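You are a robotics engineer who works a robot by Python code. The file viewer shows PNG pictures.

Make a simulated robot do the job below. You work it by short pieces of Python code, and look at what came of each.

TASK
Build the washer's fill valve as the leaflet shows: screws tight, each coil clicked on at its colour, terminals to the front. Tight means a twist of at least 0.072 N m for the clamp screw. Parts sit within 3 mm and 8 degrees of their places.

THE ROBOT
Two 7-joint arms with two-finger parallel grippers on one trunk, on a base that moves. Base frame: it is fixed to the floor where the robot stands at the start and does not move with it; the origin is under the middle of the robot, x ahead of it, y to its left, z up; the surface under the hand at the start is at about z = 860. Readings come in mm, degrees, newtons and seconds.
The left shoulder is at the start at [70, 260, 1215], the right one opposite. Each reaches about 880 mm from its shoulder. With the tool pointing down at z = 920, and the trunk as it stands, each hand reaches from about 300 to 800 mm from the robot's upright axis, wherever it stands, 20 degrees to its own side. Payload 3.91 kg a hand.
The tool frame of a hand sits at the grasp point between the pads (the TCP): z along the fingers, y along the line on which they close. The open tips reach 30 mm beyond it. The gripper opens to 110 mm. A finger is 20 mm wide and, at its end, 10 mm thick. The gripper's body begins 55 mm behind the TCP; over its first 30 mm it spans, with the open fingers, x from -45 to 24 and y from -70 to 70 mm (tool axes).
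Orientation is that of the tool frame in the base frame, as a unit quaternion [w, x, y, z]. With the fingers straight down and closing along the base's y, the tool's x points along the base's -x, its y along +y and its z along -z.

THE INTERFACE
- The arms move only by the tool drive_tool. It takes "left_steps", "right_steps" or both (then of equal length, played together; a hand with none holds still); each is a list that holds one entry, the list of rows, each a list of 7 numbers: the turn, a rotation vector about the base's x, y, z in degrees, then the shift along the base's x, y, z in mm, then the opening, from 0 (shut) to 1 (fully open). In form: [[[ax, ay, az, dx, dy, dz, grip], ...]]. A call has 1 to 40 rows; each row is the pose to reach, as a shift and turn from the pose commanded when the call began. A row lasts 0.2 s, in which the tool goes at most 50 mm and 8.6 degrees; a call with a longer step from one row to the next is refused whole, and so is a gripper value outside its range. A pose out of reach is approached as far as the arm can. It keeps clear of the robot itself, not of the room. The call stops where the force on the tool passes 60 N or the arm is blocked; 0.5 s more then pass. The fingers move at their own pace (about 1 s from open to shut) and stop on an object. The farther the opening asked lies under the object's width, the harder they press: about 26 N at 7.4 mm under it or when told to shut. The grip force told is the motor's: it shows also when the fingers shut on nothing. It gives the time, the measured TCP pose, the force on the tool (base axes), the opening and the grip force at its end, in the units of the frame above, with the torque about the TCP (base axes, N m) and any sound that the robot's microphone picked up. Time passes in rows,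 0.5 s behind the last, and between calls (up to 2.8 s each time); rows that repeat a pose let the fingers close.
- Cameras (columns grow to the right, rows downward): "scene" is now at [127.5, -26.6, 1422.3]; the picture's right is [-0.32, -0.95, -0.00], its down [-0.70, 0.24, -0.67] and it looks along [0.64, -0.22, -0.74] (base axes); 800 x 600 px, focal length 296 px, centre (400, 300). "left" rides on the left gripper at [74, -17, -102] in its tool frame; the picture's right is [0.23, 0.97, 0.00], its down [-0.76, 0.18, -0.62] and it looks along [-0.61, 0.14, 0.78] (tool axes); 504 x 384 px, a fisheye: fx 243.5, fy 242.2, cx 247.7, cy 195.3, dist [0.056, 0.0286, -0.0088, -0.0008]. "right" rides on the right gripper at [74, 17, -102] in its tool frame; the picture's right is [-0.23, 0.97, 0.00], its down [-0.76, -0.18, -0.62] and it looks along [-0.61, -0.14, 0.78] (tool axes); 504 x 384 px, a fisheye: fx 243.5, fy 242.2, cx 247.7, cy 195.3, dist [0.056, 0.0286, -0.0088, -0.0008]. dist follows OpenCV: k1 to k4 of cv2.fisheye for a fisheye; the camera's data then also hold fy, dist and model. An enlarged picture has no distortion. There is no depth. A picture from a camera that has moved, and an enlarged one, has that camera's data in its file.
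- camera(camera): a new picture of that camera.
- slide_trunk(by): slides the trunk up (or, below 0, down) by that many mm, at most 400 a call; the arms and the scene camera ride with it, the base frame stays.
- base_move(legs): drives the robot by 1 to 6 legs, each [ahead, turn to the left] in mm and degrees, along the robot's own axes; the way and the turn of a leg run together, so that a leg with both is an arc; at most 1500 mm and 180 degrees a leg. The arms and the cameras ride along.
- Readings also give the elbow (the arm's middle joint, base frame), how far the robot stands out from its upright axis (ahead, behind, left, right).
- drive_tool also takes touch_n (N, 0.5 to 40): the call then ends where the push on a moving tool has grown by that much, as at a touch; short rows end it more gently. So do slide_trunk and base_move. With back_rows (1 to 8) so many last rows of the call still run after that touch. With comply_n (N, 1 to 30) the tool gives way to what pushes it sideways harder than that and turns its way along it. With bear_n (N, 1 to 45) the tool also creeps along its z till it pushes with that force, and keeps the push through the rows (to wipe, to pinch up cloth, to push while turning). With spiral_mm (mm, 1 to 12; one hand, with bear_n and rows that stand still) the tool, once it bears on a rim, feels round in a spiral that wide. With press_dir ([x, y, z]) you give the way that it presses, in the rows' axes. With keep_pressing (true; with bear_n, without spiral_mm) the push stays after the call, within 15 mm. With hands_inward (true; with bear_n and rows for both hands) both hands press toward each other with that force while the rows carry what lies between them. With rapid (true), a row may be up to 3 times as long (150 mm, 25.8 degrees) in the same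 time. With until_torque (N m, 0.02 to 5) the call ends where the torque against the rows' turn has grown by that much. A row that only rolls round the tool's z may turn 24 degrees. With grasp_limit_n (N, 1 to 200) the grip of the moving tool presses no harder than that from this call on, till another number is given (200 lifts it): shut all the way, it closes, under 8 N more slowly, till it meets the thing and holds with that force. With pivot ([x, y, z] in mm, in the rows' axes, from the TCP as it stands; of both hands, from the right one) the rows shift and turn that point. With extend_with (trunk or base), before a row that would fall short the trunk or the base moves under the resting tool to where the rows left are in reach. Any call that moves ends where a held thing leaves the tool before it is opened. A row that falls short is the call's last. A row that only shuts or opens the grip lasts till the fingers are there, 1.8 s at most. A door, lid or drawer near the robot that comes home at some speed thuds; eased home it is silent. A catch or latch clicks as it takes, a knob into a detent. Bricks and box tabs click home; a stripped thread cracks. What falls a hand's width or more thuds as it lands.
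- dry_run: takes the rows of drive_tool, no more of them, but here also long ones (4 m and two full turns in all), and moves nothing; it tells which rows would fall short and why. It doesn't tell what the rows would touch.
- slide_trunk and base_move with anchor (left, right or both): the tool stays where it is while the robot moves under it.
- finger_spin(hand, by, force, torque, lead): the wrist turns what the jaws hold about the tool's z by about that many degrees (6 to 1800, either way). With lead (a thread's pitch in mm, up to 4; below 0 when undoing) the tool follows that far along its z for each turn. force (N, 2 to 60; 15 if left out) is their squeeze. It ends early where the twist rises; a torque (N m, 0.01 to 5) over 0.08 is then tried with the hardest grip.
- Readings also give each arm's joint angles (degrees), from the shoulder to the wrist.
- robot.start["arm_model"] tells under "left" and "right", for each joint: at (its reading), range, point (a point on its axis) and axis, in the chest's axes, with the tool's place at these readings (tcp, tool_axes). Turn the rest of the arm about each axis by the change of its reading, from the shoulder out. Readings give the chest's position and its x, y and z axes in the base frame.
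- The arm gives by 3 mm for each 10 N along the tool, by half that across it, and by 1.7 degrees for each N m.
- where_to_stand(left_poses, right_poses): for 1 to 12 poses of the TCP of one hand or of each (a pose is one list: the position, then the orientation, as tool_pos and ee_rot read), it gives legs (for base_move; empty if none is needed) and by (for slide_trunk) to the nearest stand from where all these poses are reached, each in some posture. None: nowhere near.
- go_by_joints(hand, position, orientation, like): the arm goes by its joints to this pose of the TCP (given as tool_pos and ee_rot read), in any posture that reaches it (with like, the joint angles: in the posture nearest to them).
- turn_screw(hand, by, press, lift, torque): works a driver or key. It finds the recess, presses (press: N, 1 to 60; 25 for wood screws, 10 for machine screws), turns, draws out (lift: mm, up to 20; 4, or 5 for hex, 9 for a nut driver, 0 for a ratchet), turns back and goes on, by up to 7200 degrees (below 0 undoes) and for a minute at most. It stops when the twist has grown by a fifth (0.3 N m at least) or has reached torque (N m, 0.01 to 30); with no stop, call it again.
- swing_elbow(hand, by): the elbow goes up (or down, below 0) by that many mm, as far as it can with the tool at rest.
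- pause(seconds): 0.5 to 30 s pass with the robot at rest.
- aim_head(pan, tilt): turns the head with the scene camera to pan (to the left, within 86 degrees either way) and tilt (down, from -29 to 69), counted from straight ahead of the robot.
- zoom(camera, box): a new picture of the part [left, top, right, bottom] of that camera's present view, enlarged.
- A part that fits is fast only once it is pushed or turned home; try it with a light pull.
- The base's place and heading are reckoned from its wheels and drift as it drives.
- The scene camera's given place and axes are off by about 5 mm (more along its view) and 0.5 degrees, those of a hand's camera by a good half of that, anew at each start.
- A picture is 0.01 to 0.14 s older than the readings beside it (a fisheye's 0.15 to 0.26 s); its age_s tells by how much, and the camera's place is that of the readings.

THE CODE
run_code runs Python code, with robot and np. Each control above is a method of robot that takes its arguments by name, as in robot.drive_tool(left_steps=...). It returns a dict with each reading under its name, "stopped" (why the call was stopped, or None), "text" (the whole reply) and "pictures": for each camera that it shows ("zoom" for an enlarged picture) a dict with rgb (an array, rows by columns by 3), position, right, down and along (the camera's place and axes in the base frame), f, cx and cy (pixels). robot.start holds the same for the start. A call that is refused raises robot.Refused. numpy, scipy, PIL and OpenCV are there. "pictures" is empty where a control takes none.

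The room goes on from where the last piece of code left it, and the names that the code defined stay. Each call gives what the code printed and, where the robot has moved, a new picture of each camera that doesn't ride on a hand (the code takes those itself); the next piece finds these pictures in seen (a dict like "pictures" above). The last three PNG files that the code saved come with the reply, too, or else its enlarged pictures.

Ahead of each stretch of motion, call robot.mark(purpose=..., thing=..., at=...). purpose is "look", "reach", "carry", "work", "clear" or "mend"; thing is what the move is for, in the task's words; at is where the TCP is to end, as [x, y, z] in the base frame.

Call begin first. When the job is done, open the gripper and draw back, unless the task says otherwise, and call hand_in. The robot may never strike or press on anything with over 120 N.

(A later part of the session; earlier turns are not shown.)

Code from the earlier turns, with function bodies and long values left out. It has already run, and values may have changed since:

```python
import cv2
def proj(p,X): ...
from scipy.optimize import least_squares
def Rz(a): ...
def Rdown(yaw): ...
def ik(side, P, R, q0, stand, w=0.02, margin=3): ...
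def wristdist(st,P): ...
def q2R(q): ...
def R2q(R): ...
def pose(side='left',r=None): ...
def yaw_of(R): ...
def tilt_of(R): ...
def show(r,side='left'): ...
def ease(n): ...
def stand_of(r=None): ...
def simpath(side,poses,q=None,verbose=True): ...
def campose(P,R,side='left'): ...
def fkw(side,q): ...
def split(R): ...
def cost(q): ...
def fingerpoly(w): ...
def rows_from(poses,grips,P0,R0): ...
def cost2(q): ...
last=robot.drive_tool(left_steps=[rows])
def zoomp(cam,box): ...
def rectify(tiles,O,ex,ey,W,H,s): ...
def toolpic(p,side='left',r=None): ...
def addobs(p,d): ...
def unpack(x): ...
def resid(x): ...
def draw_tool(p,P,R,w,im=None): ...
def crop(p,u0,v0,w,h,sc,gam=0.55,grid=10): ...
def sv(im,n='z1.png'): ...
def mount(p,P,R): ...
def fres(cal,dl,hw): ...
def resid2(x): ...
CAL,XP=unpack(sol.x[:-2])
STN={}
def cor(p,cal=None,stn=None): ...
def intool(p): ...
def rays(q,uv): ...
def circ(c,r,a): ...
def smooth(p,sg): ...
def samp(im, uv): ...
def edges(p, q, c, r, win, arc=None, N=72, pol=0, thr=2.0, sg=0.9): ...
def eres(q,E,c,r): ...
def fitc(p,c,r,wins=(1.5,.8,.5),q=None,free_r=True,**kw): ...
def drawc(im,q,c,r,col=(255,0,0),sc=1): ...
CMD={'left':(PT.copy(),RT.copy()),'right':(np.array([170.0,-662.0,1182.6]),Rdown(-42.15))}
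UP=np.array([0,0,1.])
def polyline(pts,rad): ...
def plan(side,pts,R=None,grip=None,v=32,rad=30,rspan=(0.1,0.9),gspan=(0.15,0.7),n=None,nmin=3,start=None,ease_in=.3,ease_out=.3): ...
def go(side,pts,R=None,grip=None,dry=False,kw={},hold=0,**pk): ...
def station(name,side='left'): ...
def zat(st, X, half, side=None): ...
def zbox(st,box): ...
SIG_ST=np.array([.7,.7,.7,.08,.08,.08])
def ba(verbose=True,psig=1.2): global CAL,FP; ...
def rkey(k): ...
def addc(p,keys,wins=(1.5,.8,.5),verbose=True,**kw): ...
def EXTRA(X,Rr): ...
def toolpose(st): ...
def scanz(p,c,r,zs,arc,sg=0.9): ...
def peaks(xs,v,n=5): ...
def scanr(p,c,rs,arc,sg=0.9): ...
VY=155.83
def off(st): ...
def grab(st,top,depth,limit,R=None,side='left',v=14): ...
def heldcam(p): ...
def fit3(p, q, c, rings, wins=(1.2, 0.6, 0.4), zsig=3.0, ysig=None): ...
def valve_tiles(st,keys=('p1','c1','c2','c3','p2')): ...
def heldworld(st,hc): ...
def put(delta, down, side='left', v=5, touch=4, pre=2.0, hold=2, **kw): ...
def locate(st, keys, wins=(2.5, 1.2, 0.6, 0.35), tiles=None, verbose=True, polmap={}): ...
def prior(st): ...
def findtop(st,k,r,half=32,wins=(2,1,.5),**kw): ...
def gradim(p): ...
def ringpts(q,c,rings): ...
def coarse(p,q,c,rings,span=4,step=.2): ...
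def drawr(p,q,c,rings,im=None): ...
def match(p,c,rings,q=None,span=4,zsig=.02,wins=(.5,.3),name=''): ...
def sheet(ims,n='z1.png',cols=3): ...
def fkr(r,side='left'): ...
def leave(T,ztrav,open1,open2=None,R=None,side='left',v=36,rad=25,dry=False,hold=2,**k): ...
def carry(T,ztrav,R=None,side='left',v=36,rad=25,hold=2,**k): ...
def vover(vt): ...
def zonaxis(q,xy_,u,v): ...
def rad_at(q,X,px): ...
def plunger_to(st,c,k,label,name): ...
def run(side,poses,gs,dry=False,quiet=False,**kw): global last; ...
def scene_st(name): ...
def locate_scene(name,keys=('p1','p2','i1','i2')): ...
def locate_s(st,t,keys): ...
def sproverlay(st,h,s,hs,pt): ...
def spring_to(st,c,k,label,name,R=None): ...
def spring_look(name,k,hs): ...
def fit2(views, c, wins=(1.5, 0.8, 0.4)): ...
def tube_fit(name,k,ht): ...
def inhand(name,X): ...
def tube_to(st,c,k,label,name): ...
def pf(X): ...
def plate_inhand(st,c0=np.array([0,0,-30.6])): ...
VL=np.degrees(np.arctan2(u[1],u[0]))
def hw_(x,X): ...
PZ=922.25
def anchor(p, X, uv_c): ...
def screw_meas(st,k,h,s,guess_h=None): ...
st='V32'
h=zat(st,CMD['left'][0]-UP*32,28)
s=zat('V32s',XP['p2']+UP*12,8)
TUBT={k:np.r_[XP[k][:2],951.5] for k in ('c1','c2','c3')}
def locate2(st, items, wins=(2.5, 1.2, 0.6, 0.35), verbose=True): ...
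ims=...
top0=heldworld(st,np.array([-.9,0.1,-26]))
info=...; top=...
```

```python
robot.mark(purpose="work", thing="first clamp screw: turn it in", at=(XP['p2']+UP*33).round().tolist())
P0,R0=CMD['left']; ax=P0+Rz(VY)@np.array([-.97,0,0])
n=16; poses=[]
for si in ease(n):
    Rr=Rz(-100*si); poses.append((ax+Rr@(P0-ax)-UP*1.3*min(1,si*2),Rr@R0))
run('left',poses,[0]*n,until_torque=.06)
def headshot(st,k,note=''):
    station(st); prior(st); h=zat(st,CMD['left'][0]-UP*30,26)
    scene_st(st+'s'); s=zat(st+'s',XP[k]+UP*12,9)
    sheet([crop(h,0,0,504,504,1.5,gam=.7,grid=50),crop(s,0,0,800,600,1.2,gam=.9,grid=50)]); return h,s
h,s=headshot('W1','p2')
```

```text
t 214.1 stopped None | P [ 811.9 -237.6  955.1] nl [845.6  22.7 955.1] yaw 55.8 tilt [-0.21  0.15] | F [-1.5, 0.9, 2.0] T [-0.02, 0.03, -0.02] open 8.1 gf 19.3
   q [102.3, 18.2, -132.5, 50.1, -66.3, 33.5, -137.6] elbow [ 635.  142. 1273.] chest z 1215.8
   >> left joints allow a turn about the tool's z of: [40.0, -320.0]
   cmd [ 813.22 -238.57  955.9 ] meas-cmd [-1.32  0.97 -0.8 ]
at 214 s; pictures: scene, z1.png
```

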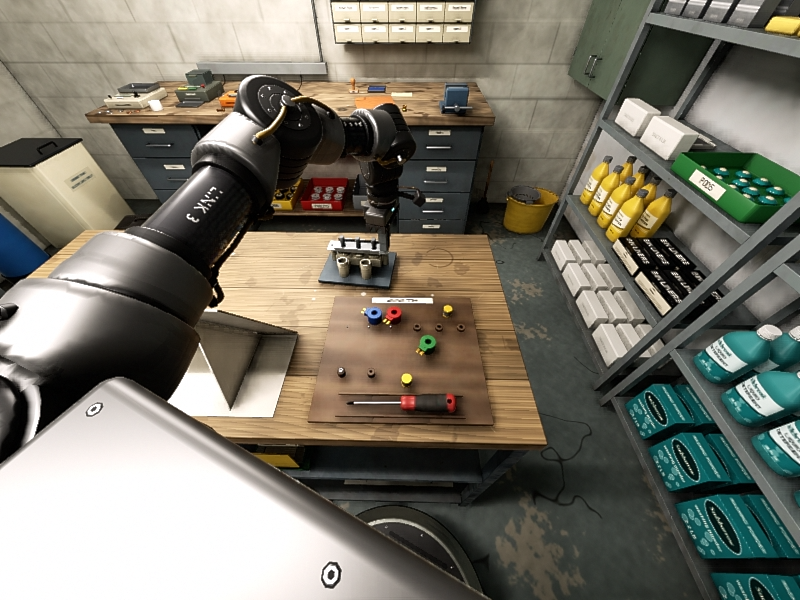

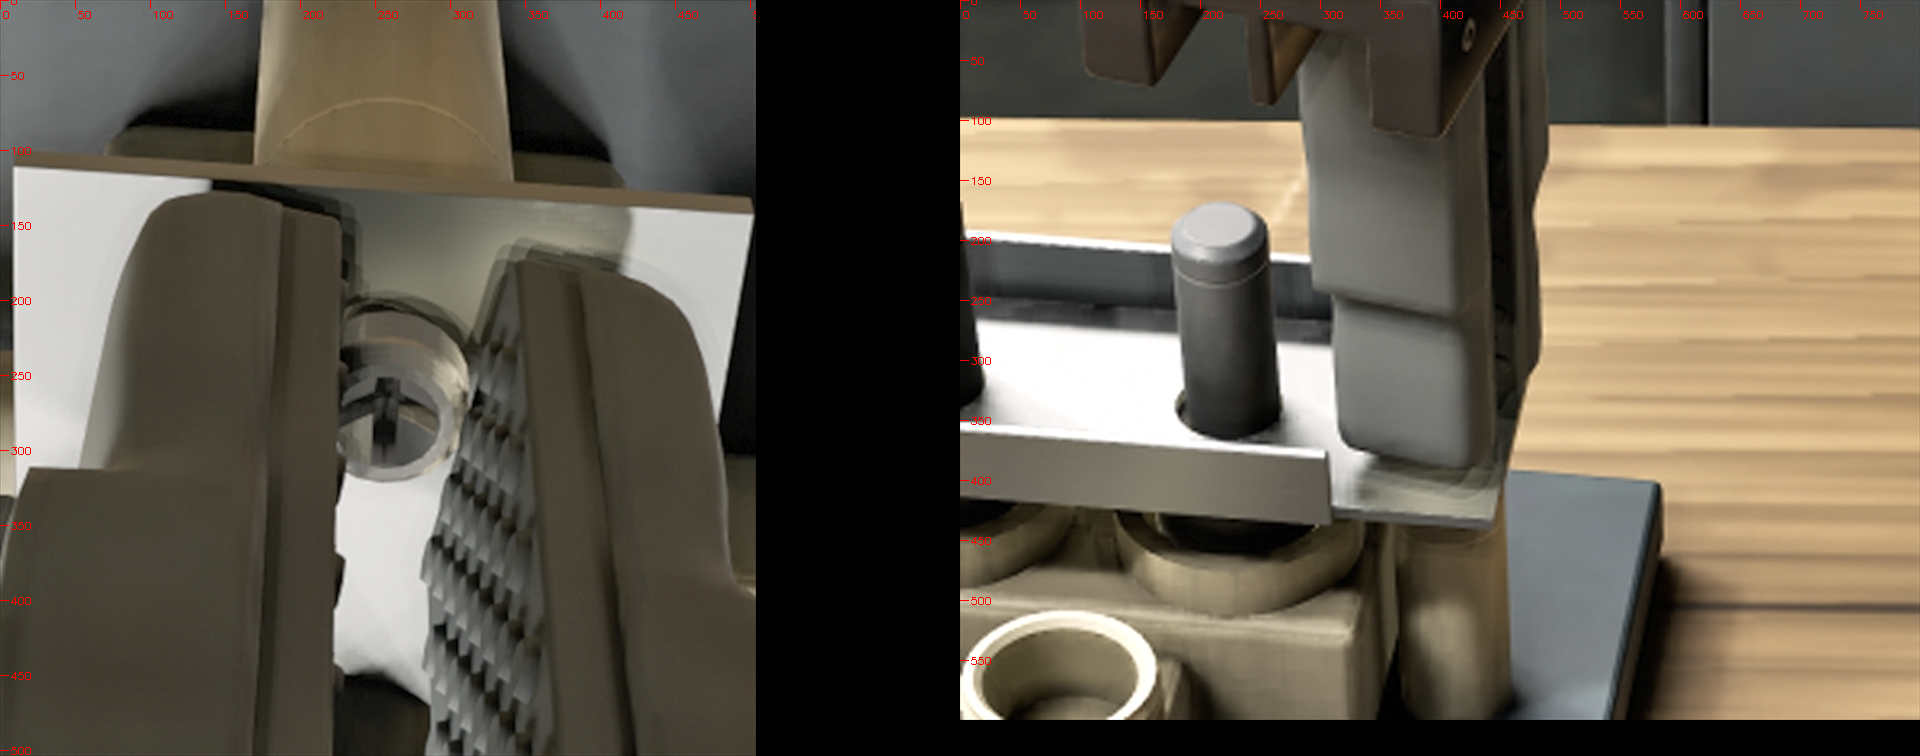

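```python
VN=Rz(VL-90)[:,0]; VLv=Rz(VL-90)[:,1]
def head_height(st,k,h,uvc,uvh):
    # uvc: the plate's two end corners (left, right in the picture); uvh: centre of the head's top
    sg=1 if k=='p1' else -1; X=np.r_[XP[k][:2],PZ]
    cs_=[X+sg*10*VLv-sg*20*VN,X+sg*10*VLv+sg*20*VN]
    f=lambda x:np.r_[(proj(cor(h,stn={st:np.r_[x,0,0,0]}),cs_)-np.array(uvc)).ravel(),x/20]
    s_=least_squares(f,np.zeros(3)); STN[st]=np.r_[s_.x,0,0,0]
    Z=zonaxis(cor(h),X,*uvh); P,R=toolpose(st); print('res',s_.fun[:4].round(1),'head top over plate',(Z-X).round(2),'TCP-hole',(P-X).round(2),'off',off(st)); return Z[2]-PZ
head_height('W1','p2',h,[(9,110.5),(502,143)],(258,282))
def stroke(axis,ang,dz_back,dz_turn,opening=13,limit=20,torque=.05,rate=20,quiet=False):
    P0,R0=CMD['left']; Pa=np.r_[axis[:2],P0[2]-dz_back]
    n=int(np.ceil(ang/.75/22)); s_=ease(n)
    poses=[(P0,R0)]
    if np.linalg.norm(Pa-P0)>.01: poses.append((Pa,R0))
    m=len(poses); poses+=[(Pa,Rz(ang*si)@R0) for si in s_]; poses+=[poses[-1]]*2
    run('left',poses,[opening]*(m+n+1)+[0],grasp_limit_n=limit,quiet=True)
    assert last['stopped'] is None and 7<last['left_opening']<10,last['text']
    f0=last['left_force']; t0=last['left_ft_torque']
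    return turn(ang,dz_turn,torque,rate,f0,t0)
def turn(ang,dz,torque,rate,f0=None,t0=None):
    P1,R1=CMD['left']; n=int(np.ceil(ang/.75/rate)); s_=ease(n)
    poses=[(P1-UP*dz*si,Rz(-ang*si)@R1) for si in s_]
    run('left',poses,[0]*n,until_torque=torque,quiet=True)
    if last['stopped']:
        y=yaw_of(pose()[1]); d=(yaw_of(R1)-y)%360; d=d if d<ang+20 else 0
        CMD['left']=(P1-UP*dz*d/ang,Rz(-d)@R1); print('stopped after',round(d,1),'deg')
    print('at grip F',f0,'T',t0); show(last); return last
AX=np.array([812.45,-239.25])
stroke(AX,270,0,.6)
h,s=headshot('W2','p2')
```

```text
res [-0.2  4.1  0.2 -4.2] head top over plate [-0.59  0.22  7.58] TCP-hole [-0.5  -0.14 35.25] off [-3.33 -0.14  1.6 ]
at grip F [-0.2, 1.6, -0.1] T [0.03, -0.03, -0.05]
t 223.1 stopped None | P [ 812.4 -237.9  954.8] nl [846.2  22.6 954.8] yaw 55.9 tilt [-0.06  0.36] | F [-0.2, 2.8, -0.6] T [0.08, 0.03, 0.01] open 8.2 gf 18.1
   q [101.9, 18.1, -132.1, 49.9, -66.7, 32.8, -137.7] elbow [ 635.  138. 1274.] chest z 1217.4
   >> left joints allow a turn about the tool's z of: [40.0, -320.0]
at 223 s; pictures: scene, z1.png
```

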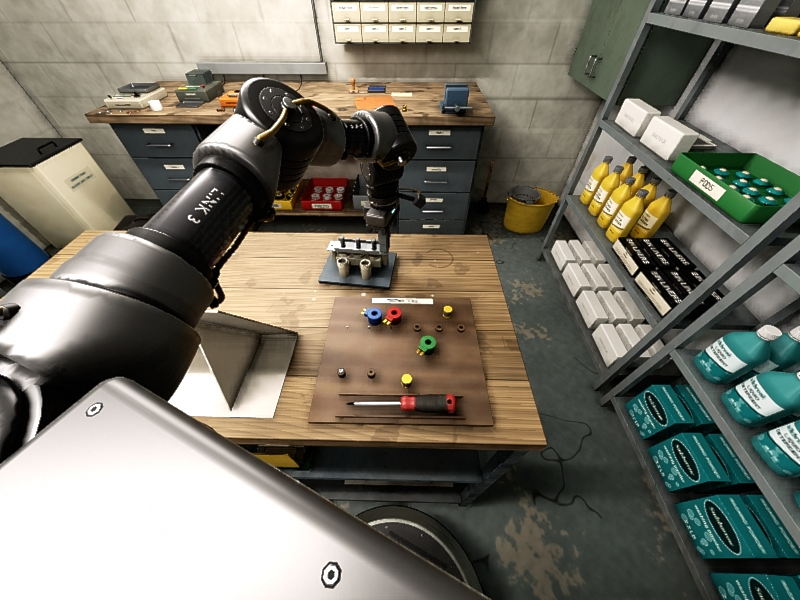

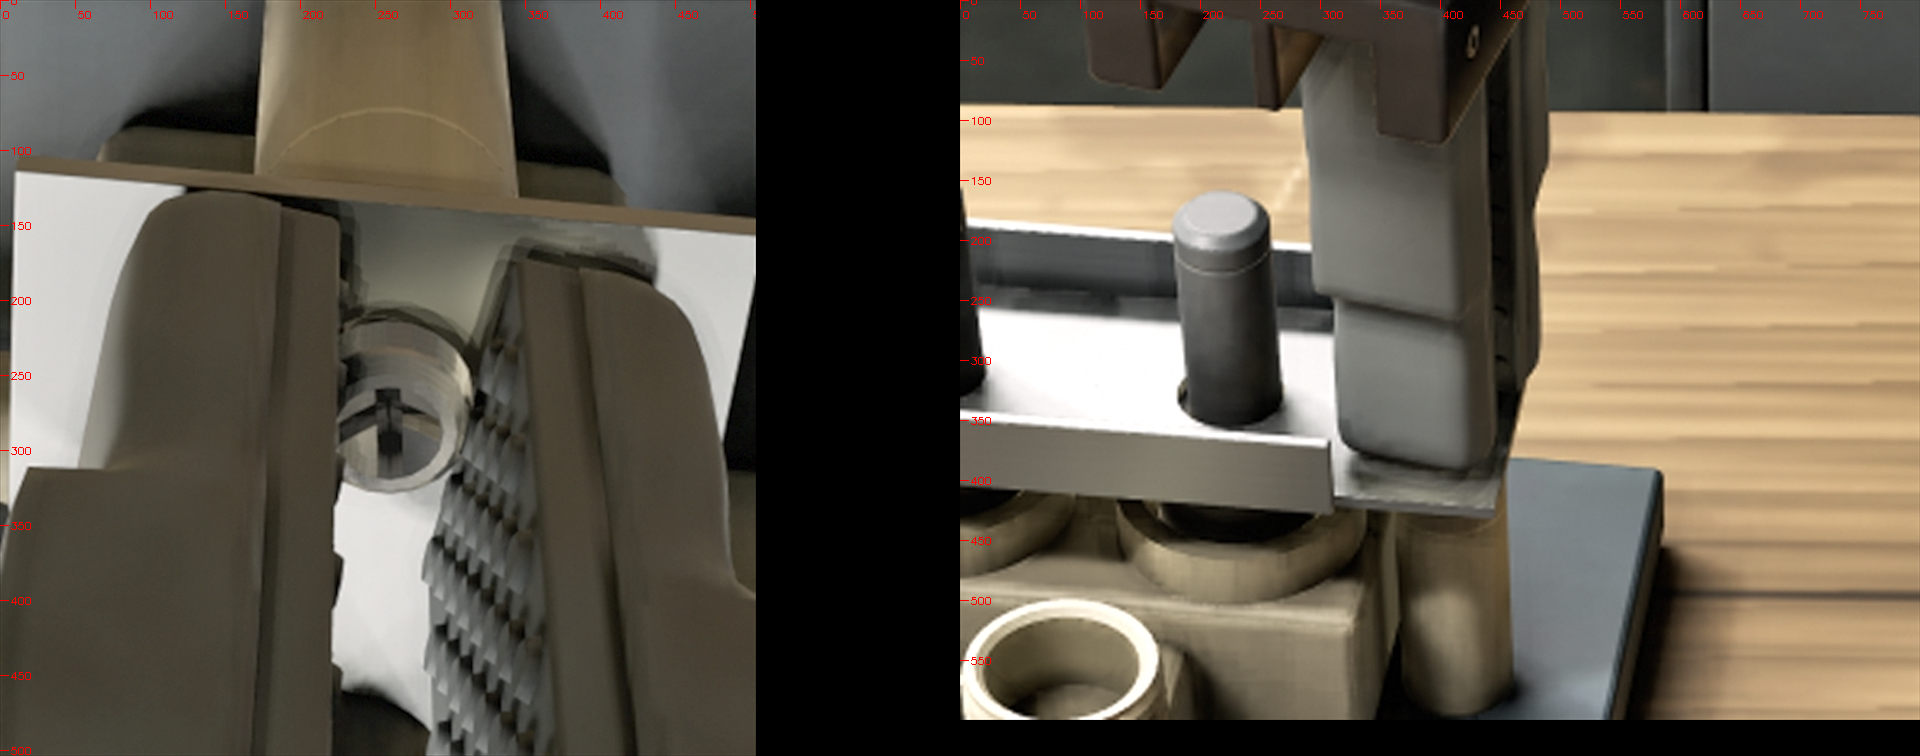

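```python
locate_s('W2s',zat('W2s',[XP['p1'],XP['p2'],XP['i1']],9),('i1','i2'))
s=zat('W2s',[XP['p1']+UP*30,XP['p2']-UP*10],8); im=cv2.resize(s['rgb'],None,fx=2,fy=2,interpolation=cv2.INTER_CUBIC)
def plate_outline(im,q,sc):
    c=np.r_[XP['c2'][:2],PZ]
    for pts in ([(20,82,0),(20,-82,0),(-20,-82,0),(-20,82,0),(20,82,0)],[(-21.7,60,10),(-21.7,-60,10),(-21.7,-60,-1.8),(-21.7,60,-1.8),(-21.7,60,10)],[(21.7,60,10),(21.7,-60,10)]):
        cv2.polylines(im,[((proj(q,[c+a*VN+b*VLv+z*UP for a,b,z in pts])*sc-.5)*16).astype(np.int32)],False,(0,255,0),1,cv2.LINE_AA,4)
plate_outline(im,cor(s),2); sv(im[200:1000])
h2=zat('W2',CMD['left'][0]-UP*30,40); sv(crop(h2,0,0,504,504,2,gam=.7,grid=50),'z2.png')
```

```text
W2s [-0.33  0.11  0.2  -0.   -0.01 -0.04] {'i1': (68, 0.99), 'i2': (70, 0.97)}
at 223 s; pictures: z1.png, z2.png
```

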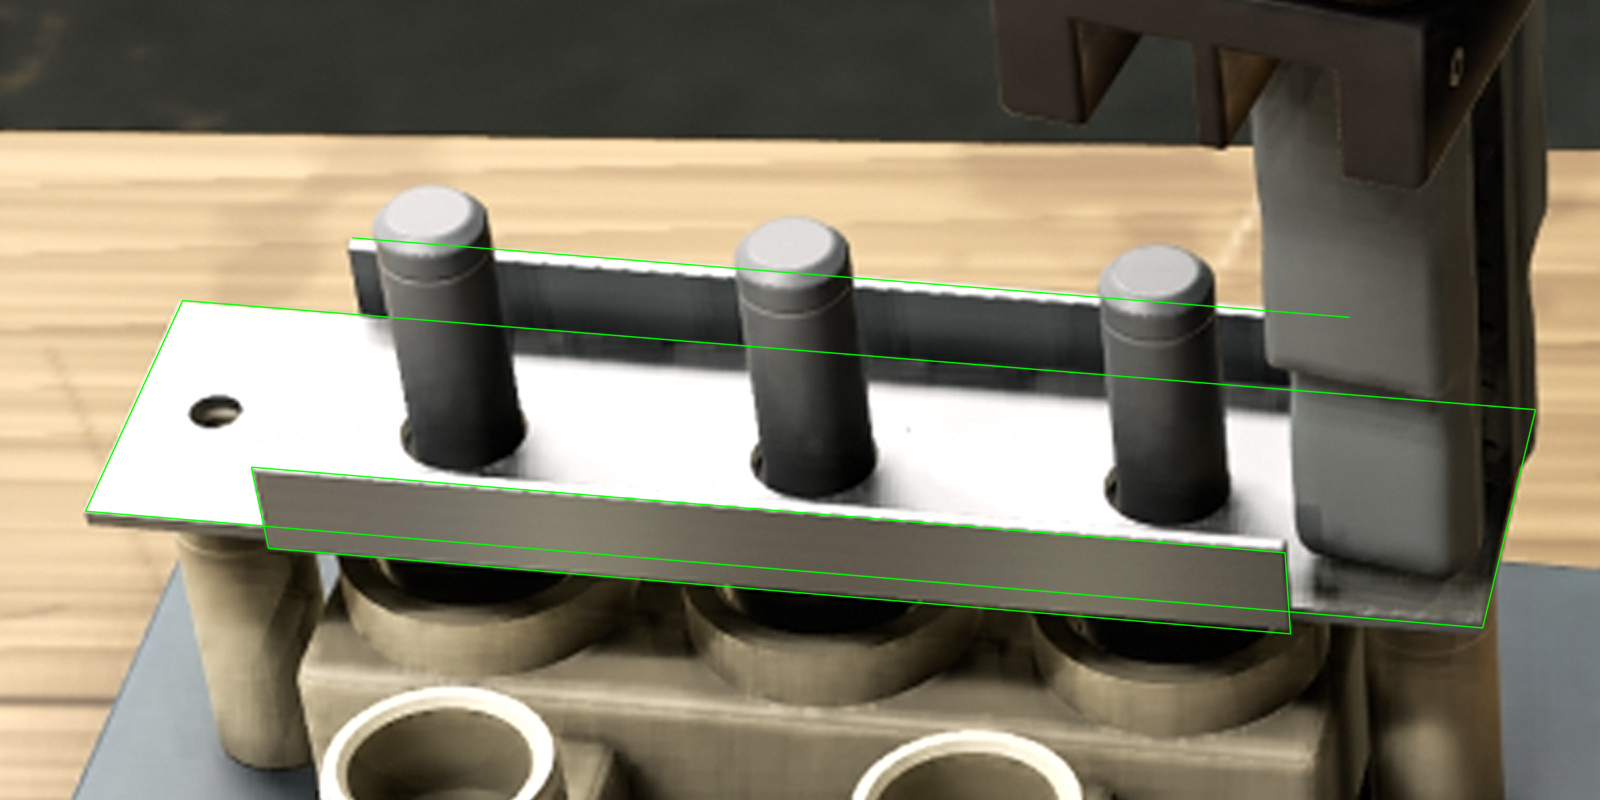

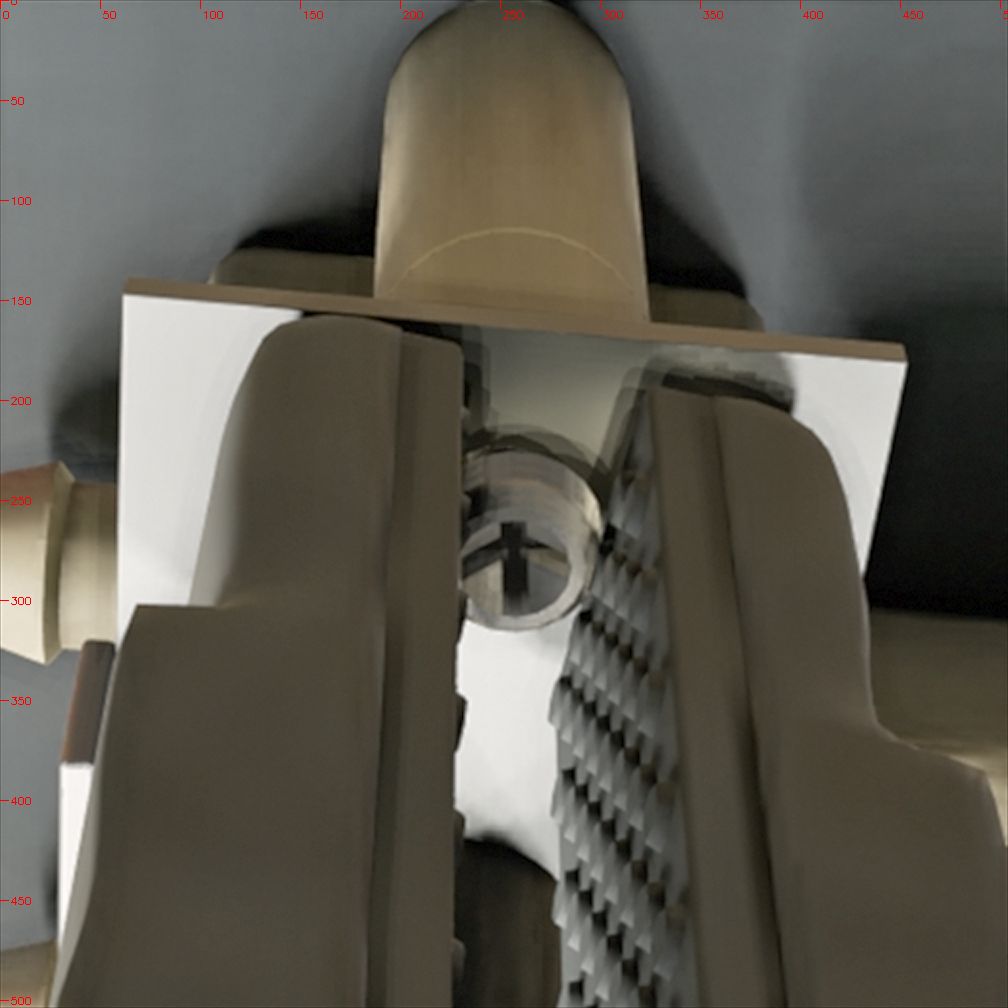

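```python
def head_height(st,k,h,uvc,uvh):
    sg=1 if k=='p1' else -1; X=np.r_[XP[k][:2],PZ]
    cs_=[X+sg*10*VLv-sg*20*VN,X+sg*10*VLv+sg*20*VN]; prior(st); x0=STN[st].copy()
    f=lambda x:np.r_[(proj(cor(h,stn={st:x}),cs_)-np.array(uvc)).ravel()/.7,(x-x0)/np.array([3,3,1.0,.3,.3,.6])]
    s_=least_squares(f,x0); STN[st]=s_.x
    Z=zonaxis(cor(h),X,*uvh); P,R=toolpose(st); print('res',s_.fun[:4].round(1),'head top over plate',(Z-X).round(2),'TCP-hole',(P-X).round(2),'off',off(st),'yaw',yaw_of(R).round(1)); return Z[2]-PZ
head_height('W2','p2',h2,[(62,147),(453,181)],(257,287))
def headshot(st,k):
    station(st); prior(st); h=zat(st,CMD['left'][0]-UP*30,40); sv(crop(h,0,0,504,504,2,gam=.7,grid=50)); return h
AX=AX+[0,.3]
stroke(AX,270,0,.6)
h=headshot('W3','p2')
```

```text
res [-0.2  0.6  0.2 -0.6] head top over plate [-0.75  0.27  7.49] TCP-hole [-0.99  0.18 33.23] off [-3.05  0.85  0.18] yaw 57.5
at grip F [0.6, -0.4, 0.7] T [0.0, 0.01, -0.01]
t 232.5 stopped None | P [ 812.5 -237.8  953.8] nl [846.3  22.7 953.8] yaw 55.4 tilt [-0.05  0.1 ] | F [0.9, 2.0, 1.1] T [0.1, -0.03, 0.0] open 8.1 gf 19.8
   q [102.2, 18.3, -132.7, 50.6, -65.6, 33.1, -137.3] elbow [ 636.  142. 1273.] chest z 1216.4
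   >> left joints allow a turn about the tool's z of: [40.0, -320.0]
at 232 s; pictures: scene, z1.png
```

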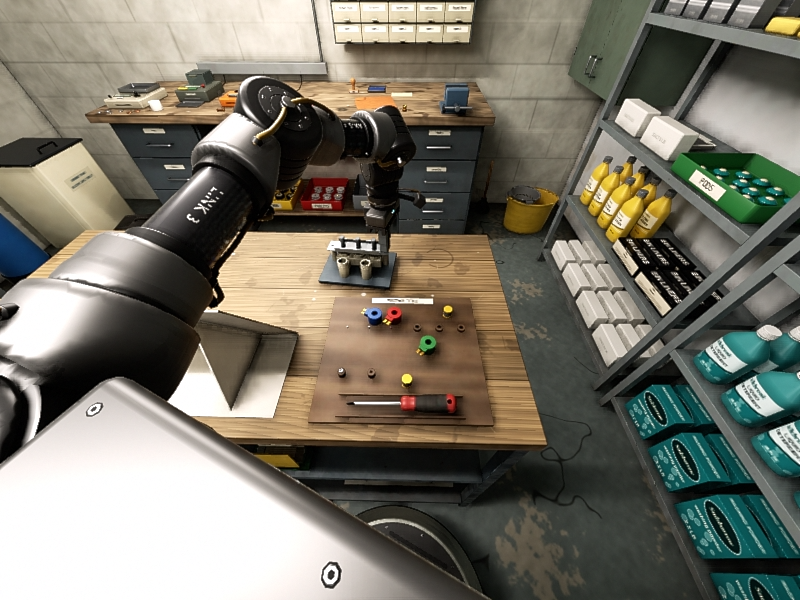

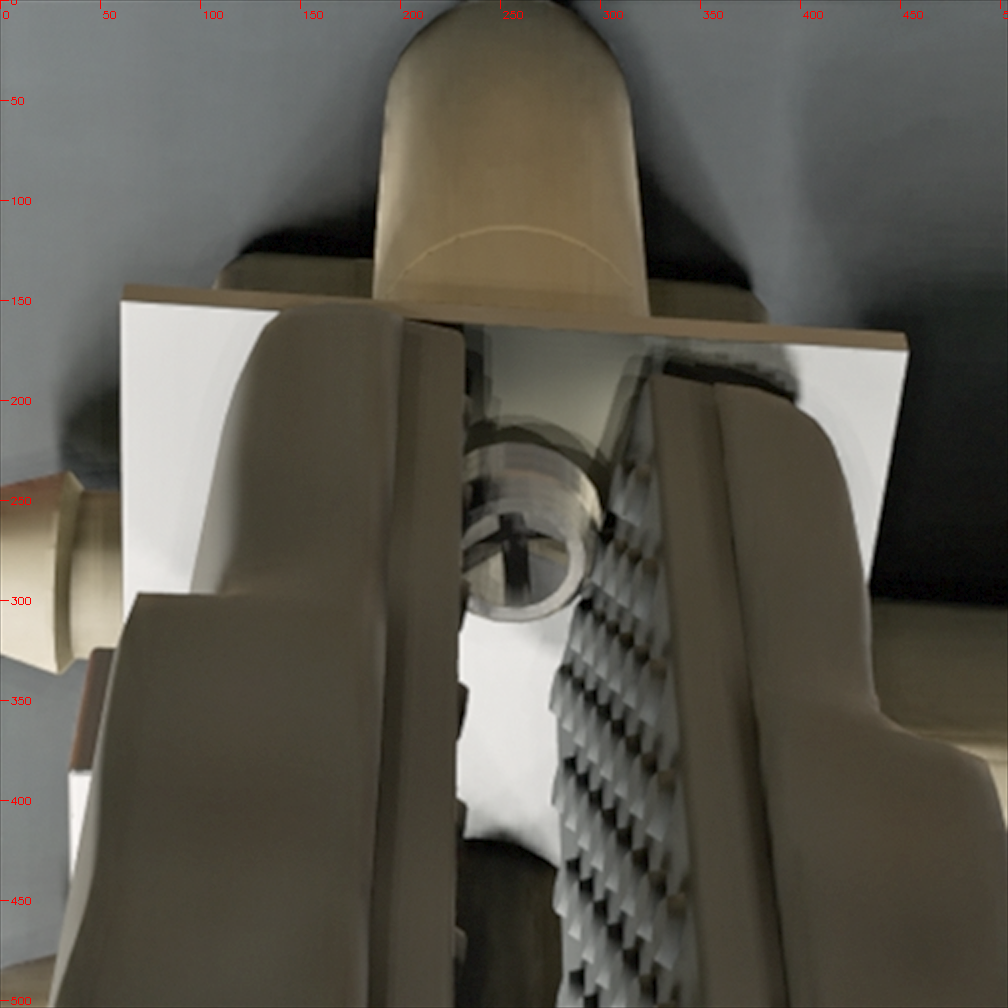

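```python
head_height('W3','p2',h,[(60.5,150.5),(454.5,175.5)],(258,282.5))
AX=AX+[.1,.25]
for i in range(2):
    stroke(AX,270,0,.65,opening=12.8)
    if last['stopped']: break
h=headshot('W4','p2')
```

```text
res [-0.2  0.3  0.2 -0.3] head top over plate [-0.61  0.23  6.69] TCP-hole [-0.59  0.1  32.24] off [-2.65  0.47 -0.21] yaw 56.3
at grip F [-0.4, 0.5, 0.5] T [0.06, 0.02, 0.0]
t 242.2 stopped None | P [ 812.  -237.6  954.7] nl [845.7  22.7 954.7] yaw 55.8 tilt [-0.05  0.1 ] | F [0.8, 2.4, 0.6] T [0.1, -0.02, 0.04] open 8.1 gf 20.1
   q [103.0, 18.3, -133.7, 51.4, -65.0, 33.6, -136.2] elbow [ 635.  142. 1274.] chest z 1211.9
   >> left joints allow a turn about the tool's z of: [40.0, -320.0]
at grip F [0.3, 0.1, 0.1] T [-0.03, -0.01, -0.02]
t 251.5 stopped None | P [ 812.3 -238.1  954.2] nl [846.2  22.4 954.2] yaw 55.8 tilt [0.15 0.21] | F [-0.3, 0.7, -0.2] T [0.02, 0.03, 0.01] open 8.2 gf 19.8
   q [102.1, 18.3, -132.6, 50.7, -65.8, 32.8, -136.8] elbow [ 634.  142. 1274.] chest z 1216.1
   >> left joints allow a turn about the tool's z of: [40.0, -320.0]
at 251 s; pictures: scene, z1.png
```

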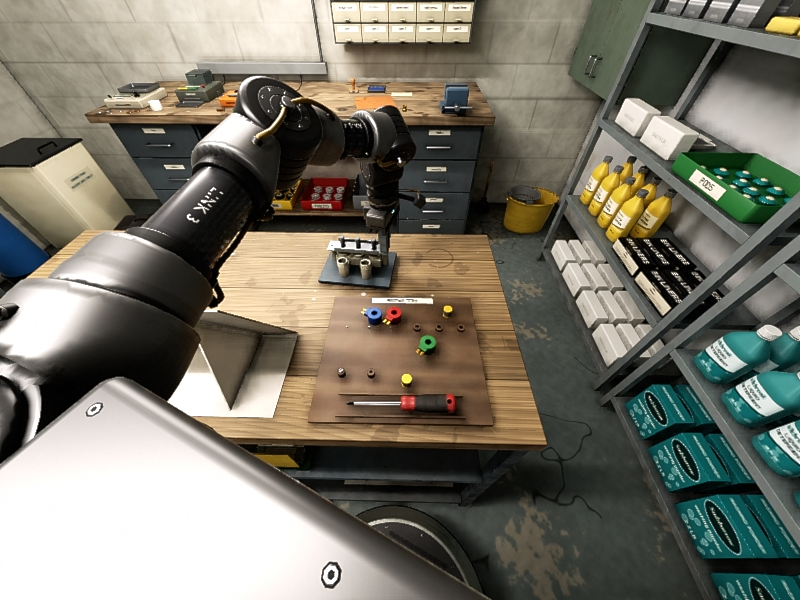

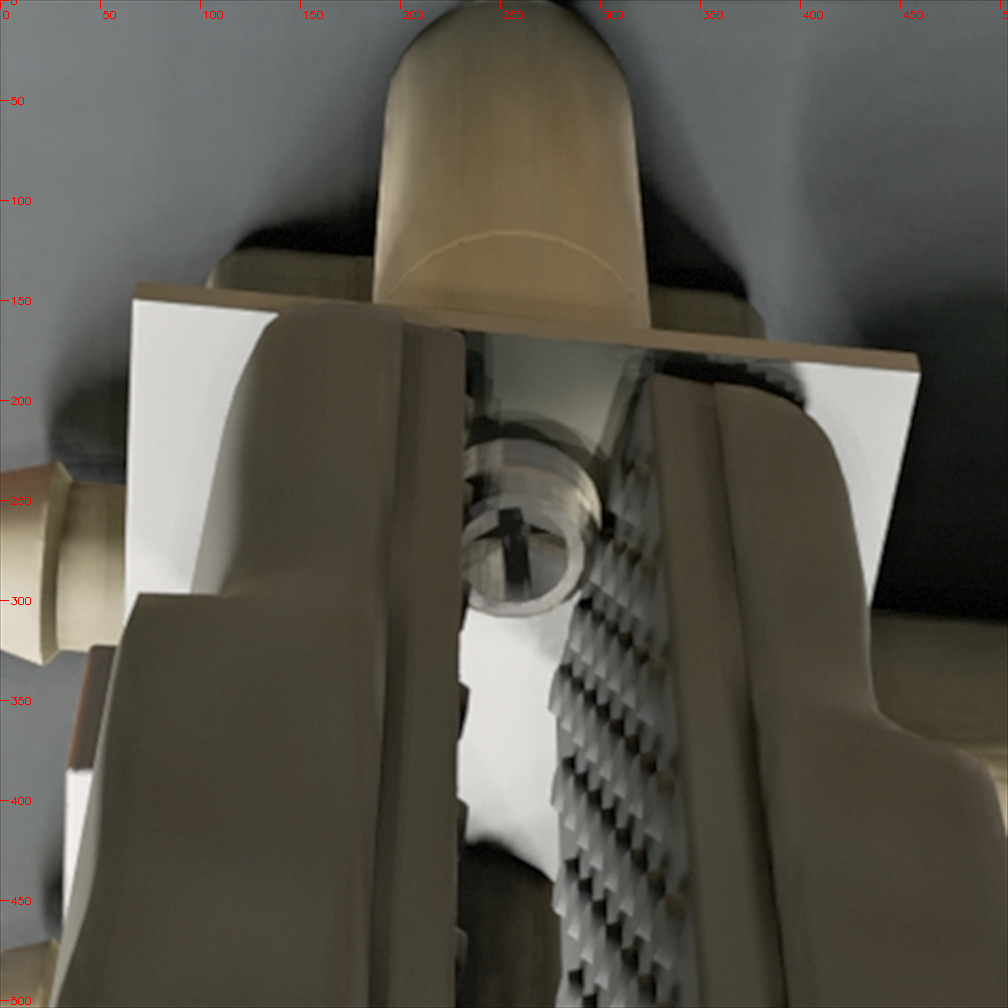

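```python
print(head_height('W4','p2',h,[(66.5,150),(460,186)],(258,280.5)))
```

```text
res [-0.3  0.6  0.3 -0.6] head top over plate [-0.34  0.12  5.35] TCP-hole [-0.76 -0.26 31.78] off [-2.92 -0.13  0.63] yaw 57.7
5.349472318966036
at 251 s; pictures: none, as the robot has not moved
```

```python
robot.mark(purpose='work',thing='first clamp screw: turn it in',at=[812.5,-238.7,953])
stroke(AX,270,0,0.5,opening=12.8)
print(last['text'][:600])
h=headshot('W5','p2')
```

```text
stopped after 22.0 deg
at grip F [-0.8, 1.2, 1.2] T [0.0, 0.04, 0.02]
t 257.9 stopped stopped in row 4 (left hand): the torque grew by the amount asked; the commanded pose is now the measured one | P [ 810.9 -238.5  953.4] nl [845.   21.5 953.4] yaw -56.2 tilt [0.01 0.26] | F [-0.7, 0.7, -0.2] T [-0.01, 0.01, -0.02] open 8.3 gf 20.9
   q [100.1, 18.9, -125.4, 47.3, -72.0, 28.5, 105.9] elbow [ 636.  144. 1259.] chest z 1213.2
   >> left joints allow a turn about the tool's z of: [290.0, -70.0] / stopped in row 4 (left hand): the torque grew by the amount asked; the commanded pose is now the measured one
time: 257.9
left_tool_pos: [810.9, -238.5, 953.4]
left_ee_rot: [-0.001, 0.471, 0.882, 0.002]
left_force: [-0.7, 0.7, -0.2]
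left_ft_torque: [-0.01, 0.01, -0.02]
left_opening: 8.3
left_grip_force: 20.9
left_joint angles: [100.1, 18.9, -125.4, 47.3, -72.0, 28.5, 105.9]
left_elbow: [649.7, -58.3, 1259.4]
right_tool_pos: [169.3, -662.7, 1181.7]
right_ee_rot: [0.0, 0.359, 0.933, 0.0]
right_force: [0.6, -1.0, -0.3]
right_ft_torque: [-0.01, -0.01, -0.01]
right_opening: 110.0
right_grip_force: 0.1
right_joint angles: [-25.4, 145.8, 23.2, 102.5, -60.9, 43.4, 138.9]
right_elbow: [-50.9, -534.2, 1488.3]
l
at 258 s; pictures: scene, z1.png
```

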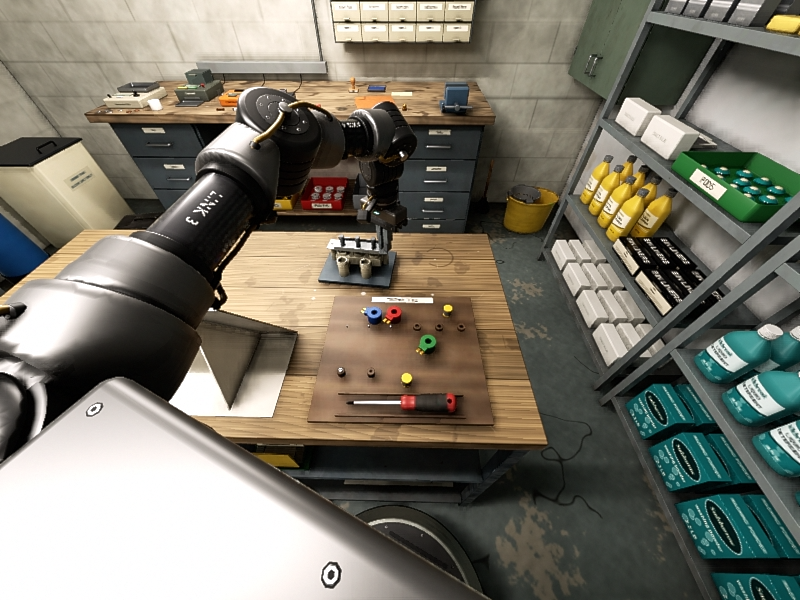

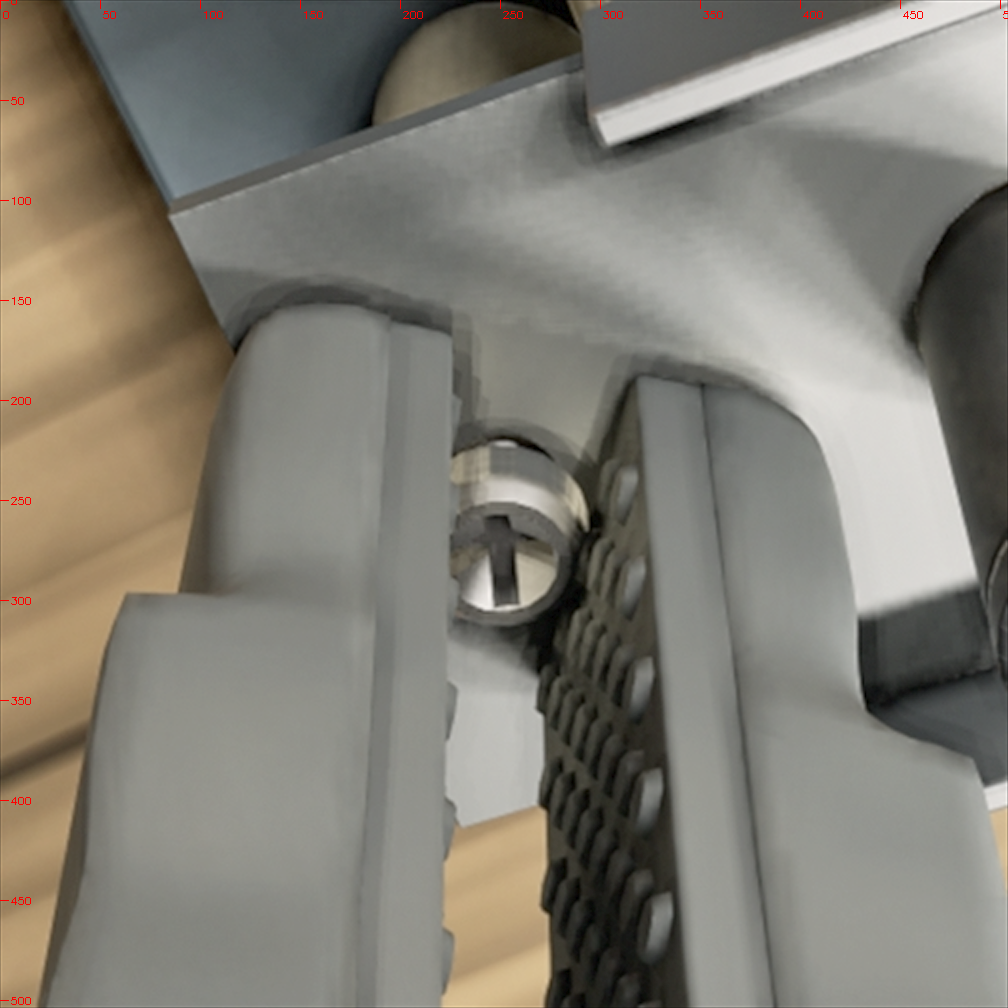

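```python
print(CMD['left'][0],yaw_of(CMD['left'][1]))
turn(248,0.45,0.075,16)
h=headshot('W6','p2')
```

```text
[ 812.55 -238.7   953.36] -56.205376739638126
stopped after 26.1 deg
at grip F None T None
t 259.5 stopped stopped in row 5 (left hand): the torque grew by the amount asked; the commanded pose is now the measured one | P [ 810.9 -238.4  953.4] nl [844.9  21.6 953.4] yaw -82.3 tilt [-0.08 -0.09] | F [-0.3, 0.0, 0.1] T [0.01, 0.04, 0.0] open 8.2 gf 20.6
   q [101.7, 18.6, -130.4, 49.8, -67.7, 31.7, 83.5] elbow [ 638.  144. 1267.] chest z 1213.2
   >> left joints allow a turn about the tool's z of: [270.0, -100.0] / stopped in row 5 (left hand): the torque grew by the amount asked; the commanded pose is now the measured one
at 260 s; pictures: scene, z1.png
```

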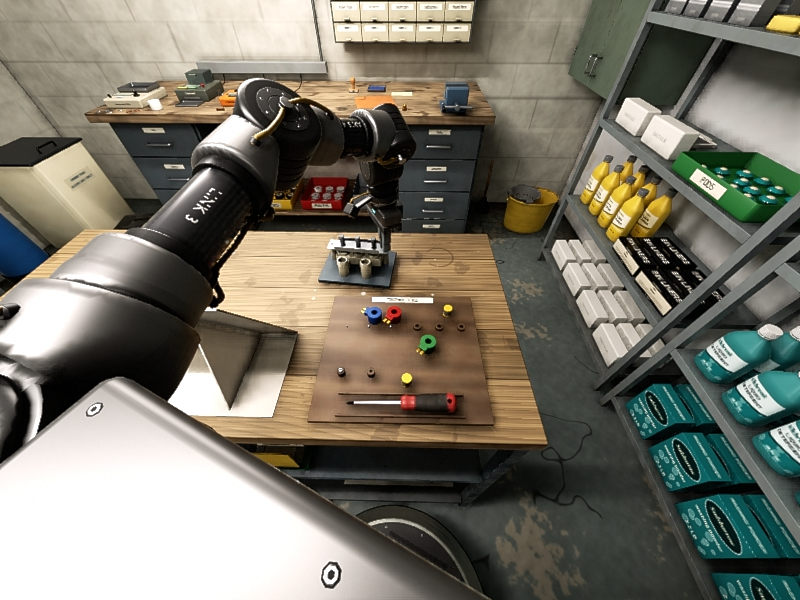

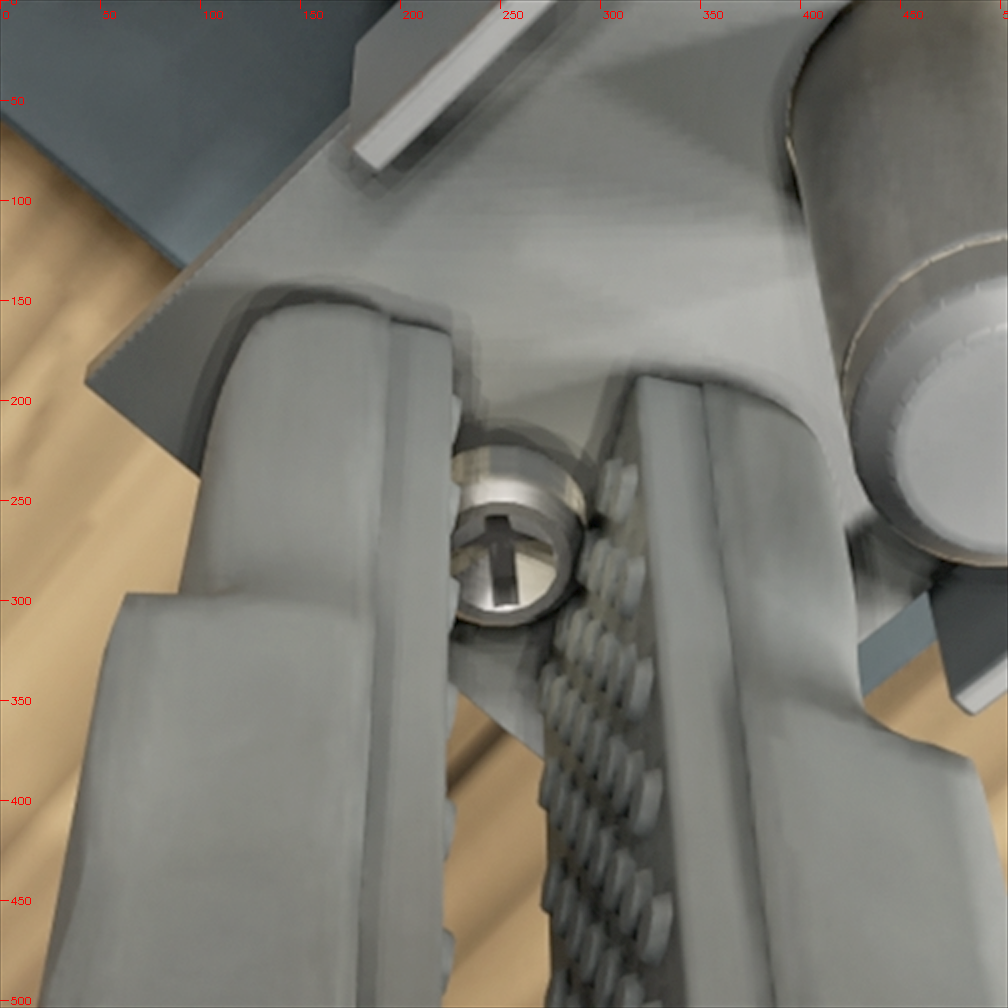

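```python
X=np.r_[XP['p2'][:2],PZ]
hw=zat('W6',X+VLv*15,75); sv(crop(hw,0,0,504,504,2,gam=.7,grid=50))
hz=zat('W6',X+UP*4,16); sv(crop(hz,0,0,504,504,2,gam=.7,grid=50))
print(hw['rgb'].shape,hz['rgb'].shape)
```

```text
(504, 504, 3) (504, 504, 3)
at 260 s; pictures: z1.png
```

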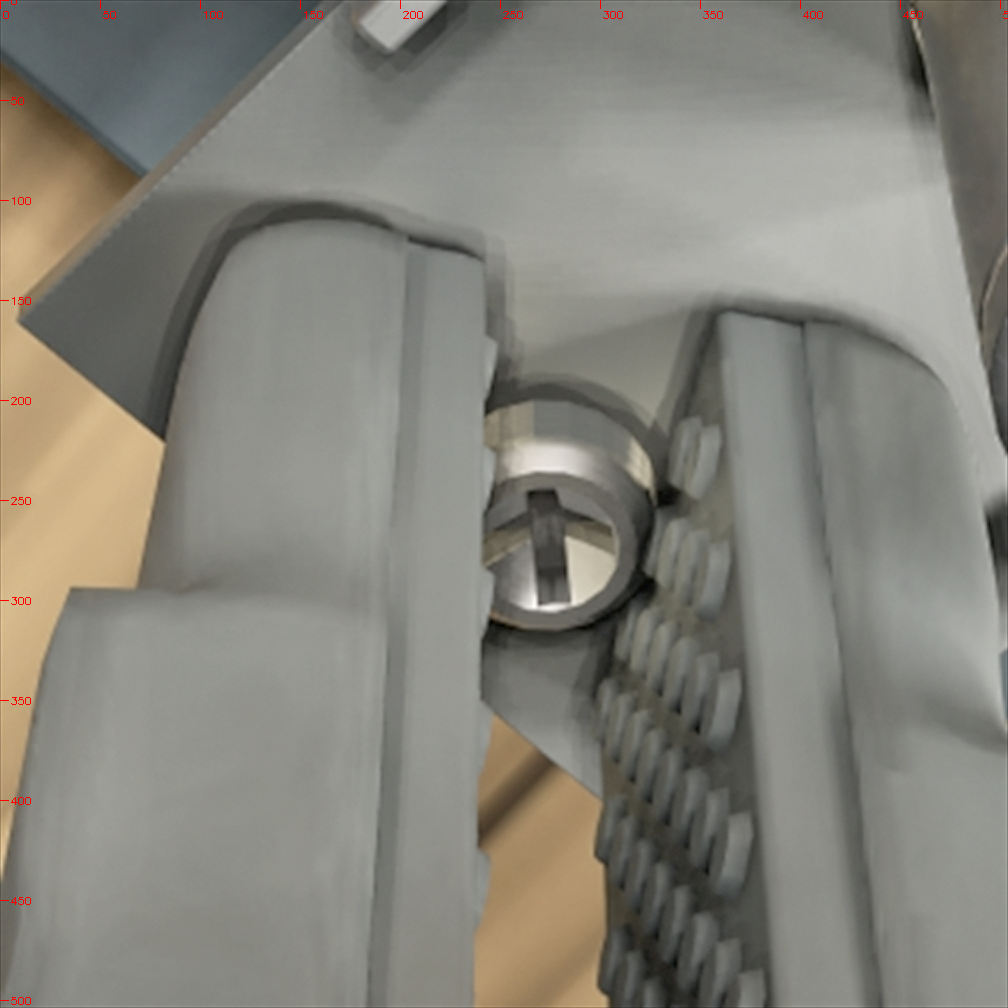

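```python
im=cv2.resize(hw['rgb'],None,fx=2,fy=2,interpolation=cv2.INTER_CUBIC); plate_outline(im,cor(hw),2)
drawc(im,cor(hw),np.r_[XP['c3'][:2],TUBT],6.65,(255,0,0),2)
drawc(im,cor(hw),X,4.55,(255,0,0),2)
sv(im)
```

```text
Traceback (most recent call last):
  File "code111", line 2, in <module>
    drawc(im,cor(hw),np.r_[XP['c3'][:2],TUBT],6.65,(255,0,0),2)
    ~~~~~^^^^^^^^^^^^^^^^^^^^^^^^^^^^^^^^^^^^^^^^^^^^^^^^^^^^^^
  File "code25", line 62, in drawc
    uv=proj(q,circ(c,r,np.linspace(0,2*np.pi,90)))*sc-.5
              ~~~~^^^^^^^^^^^^^^^^^^^^^^^^^^^^^^^
  File "code25", line 22, in circ
    def circ(c,r,a): return np.array(c)+r*np.stack([np.cos(a),np.sin(a),0*a],1)
                            ~~~~~~~~~~~^~~~~~~~~~~~~~~~~~~~~~~~~~~~~~~~~~~~~~~~
TypeError: unsupported operand type(s) for +: 'dict' and 'float'
at 260 s; pictures: none, as the robot has not moved
```

```python
print(TUBT)
im=cv2.resize(hw['rgb'],None,fx=2,fy=2,interpolation=cv2.INTER_CUBIC); plate_outline(im,cor(hw),2)
drawc(im,cor(hw),np.r_[XP['c3'][:2],953.5],6.65,(255,0,0),2)
drawc(im,cor(hw),np.r_[XP['c3'][:2],PZ],6.65,(255,0,0),2)
drawc(im,cor(hw),X,4.55,(255,0,0),2)
sv(im)
```

```text
{'c1': array([ 857.27, -134.65,  951.5 ]), 'c2': array([ 839.99, -172.94,  951.5 ]), 'c3': array([ 822.73, -211.23,  951.5 ])}
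at 260 s; pictures: z1.png
```

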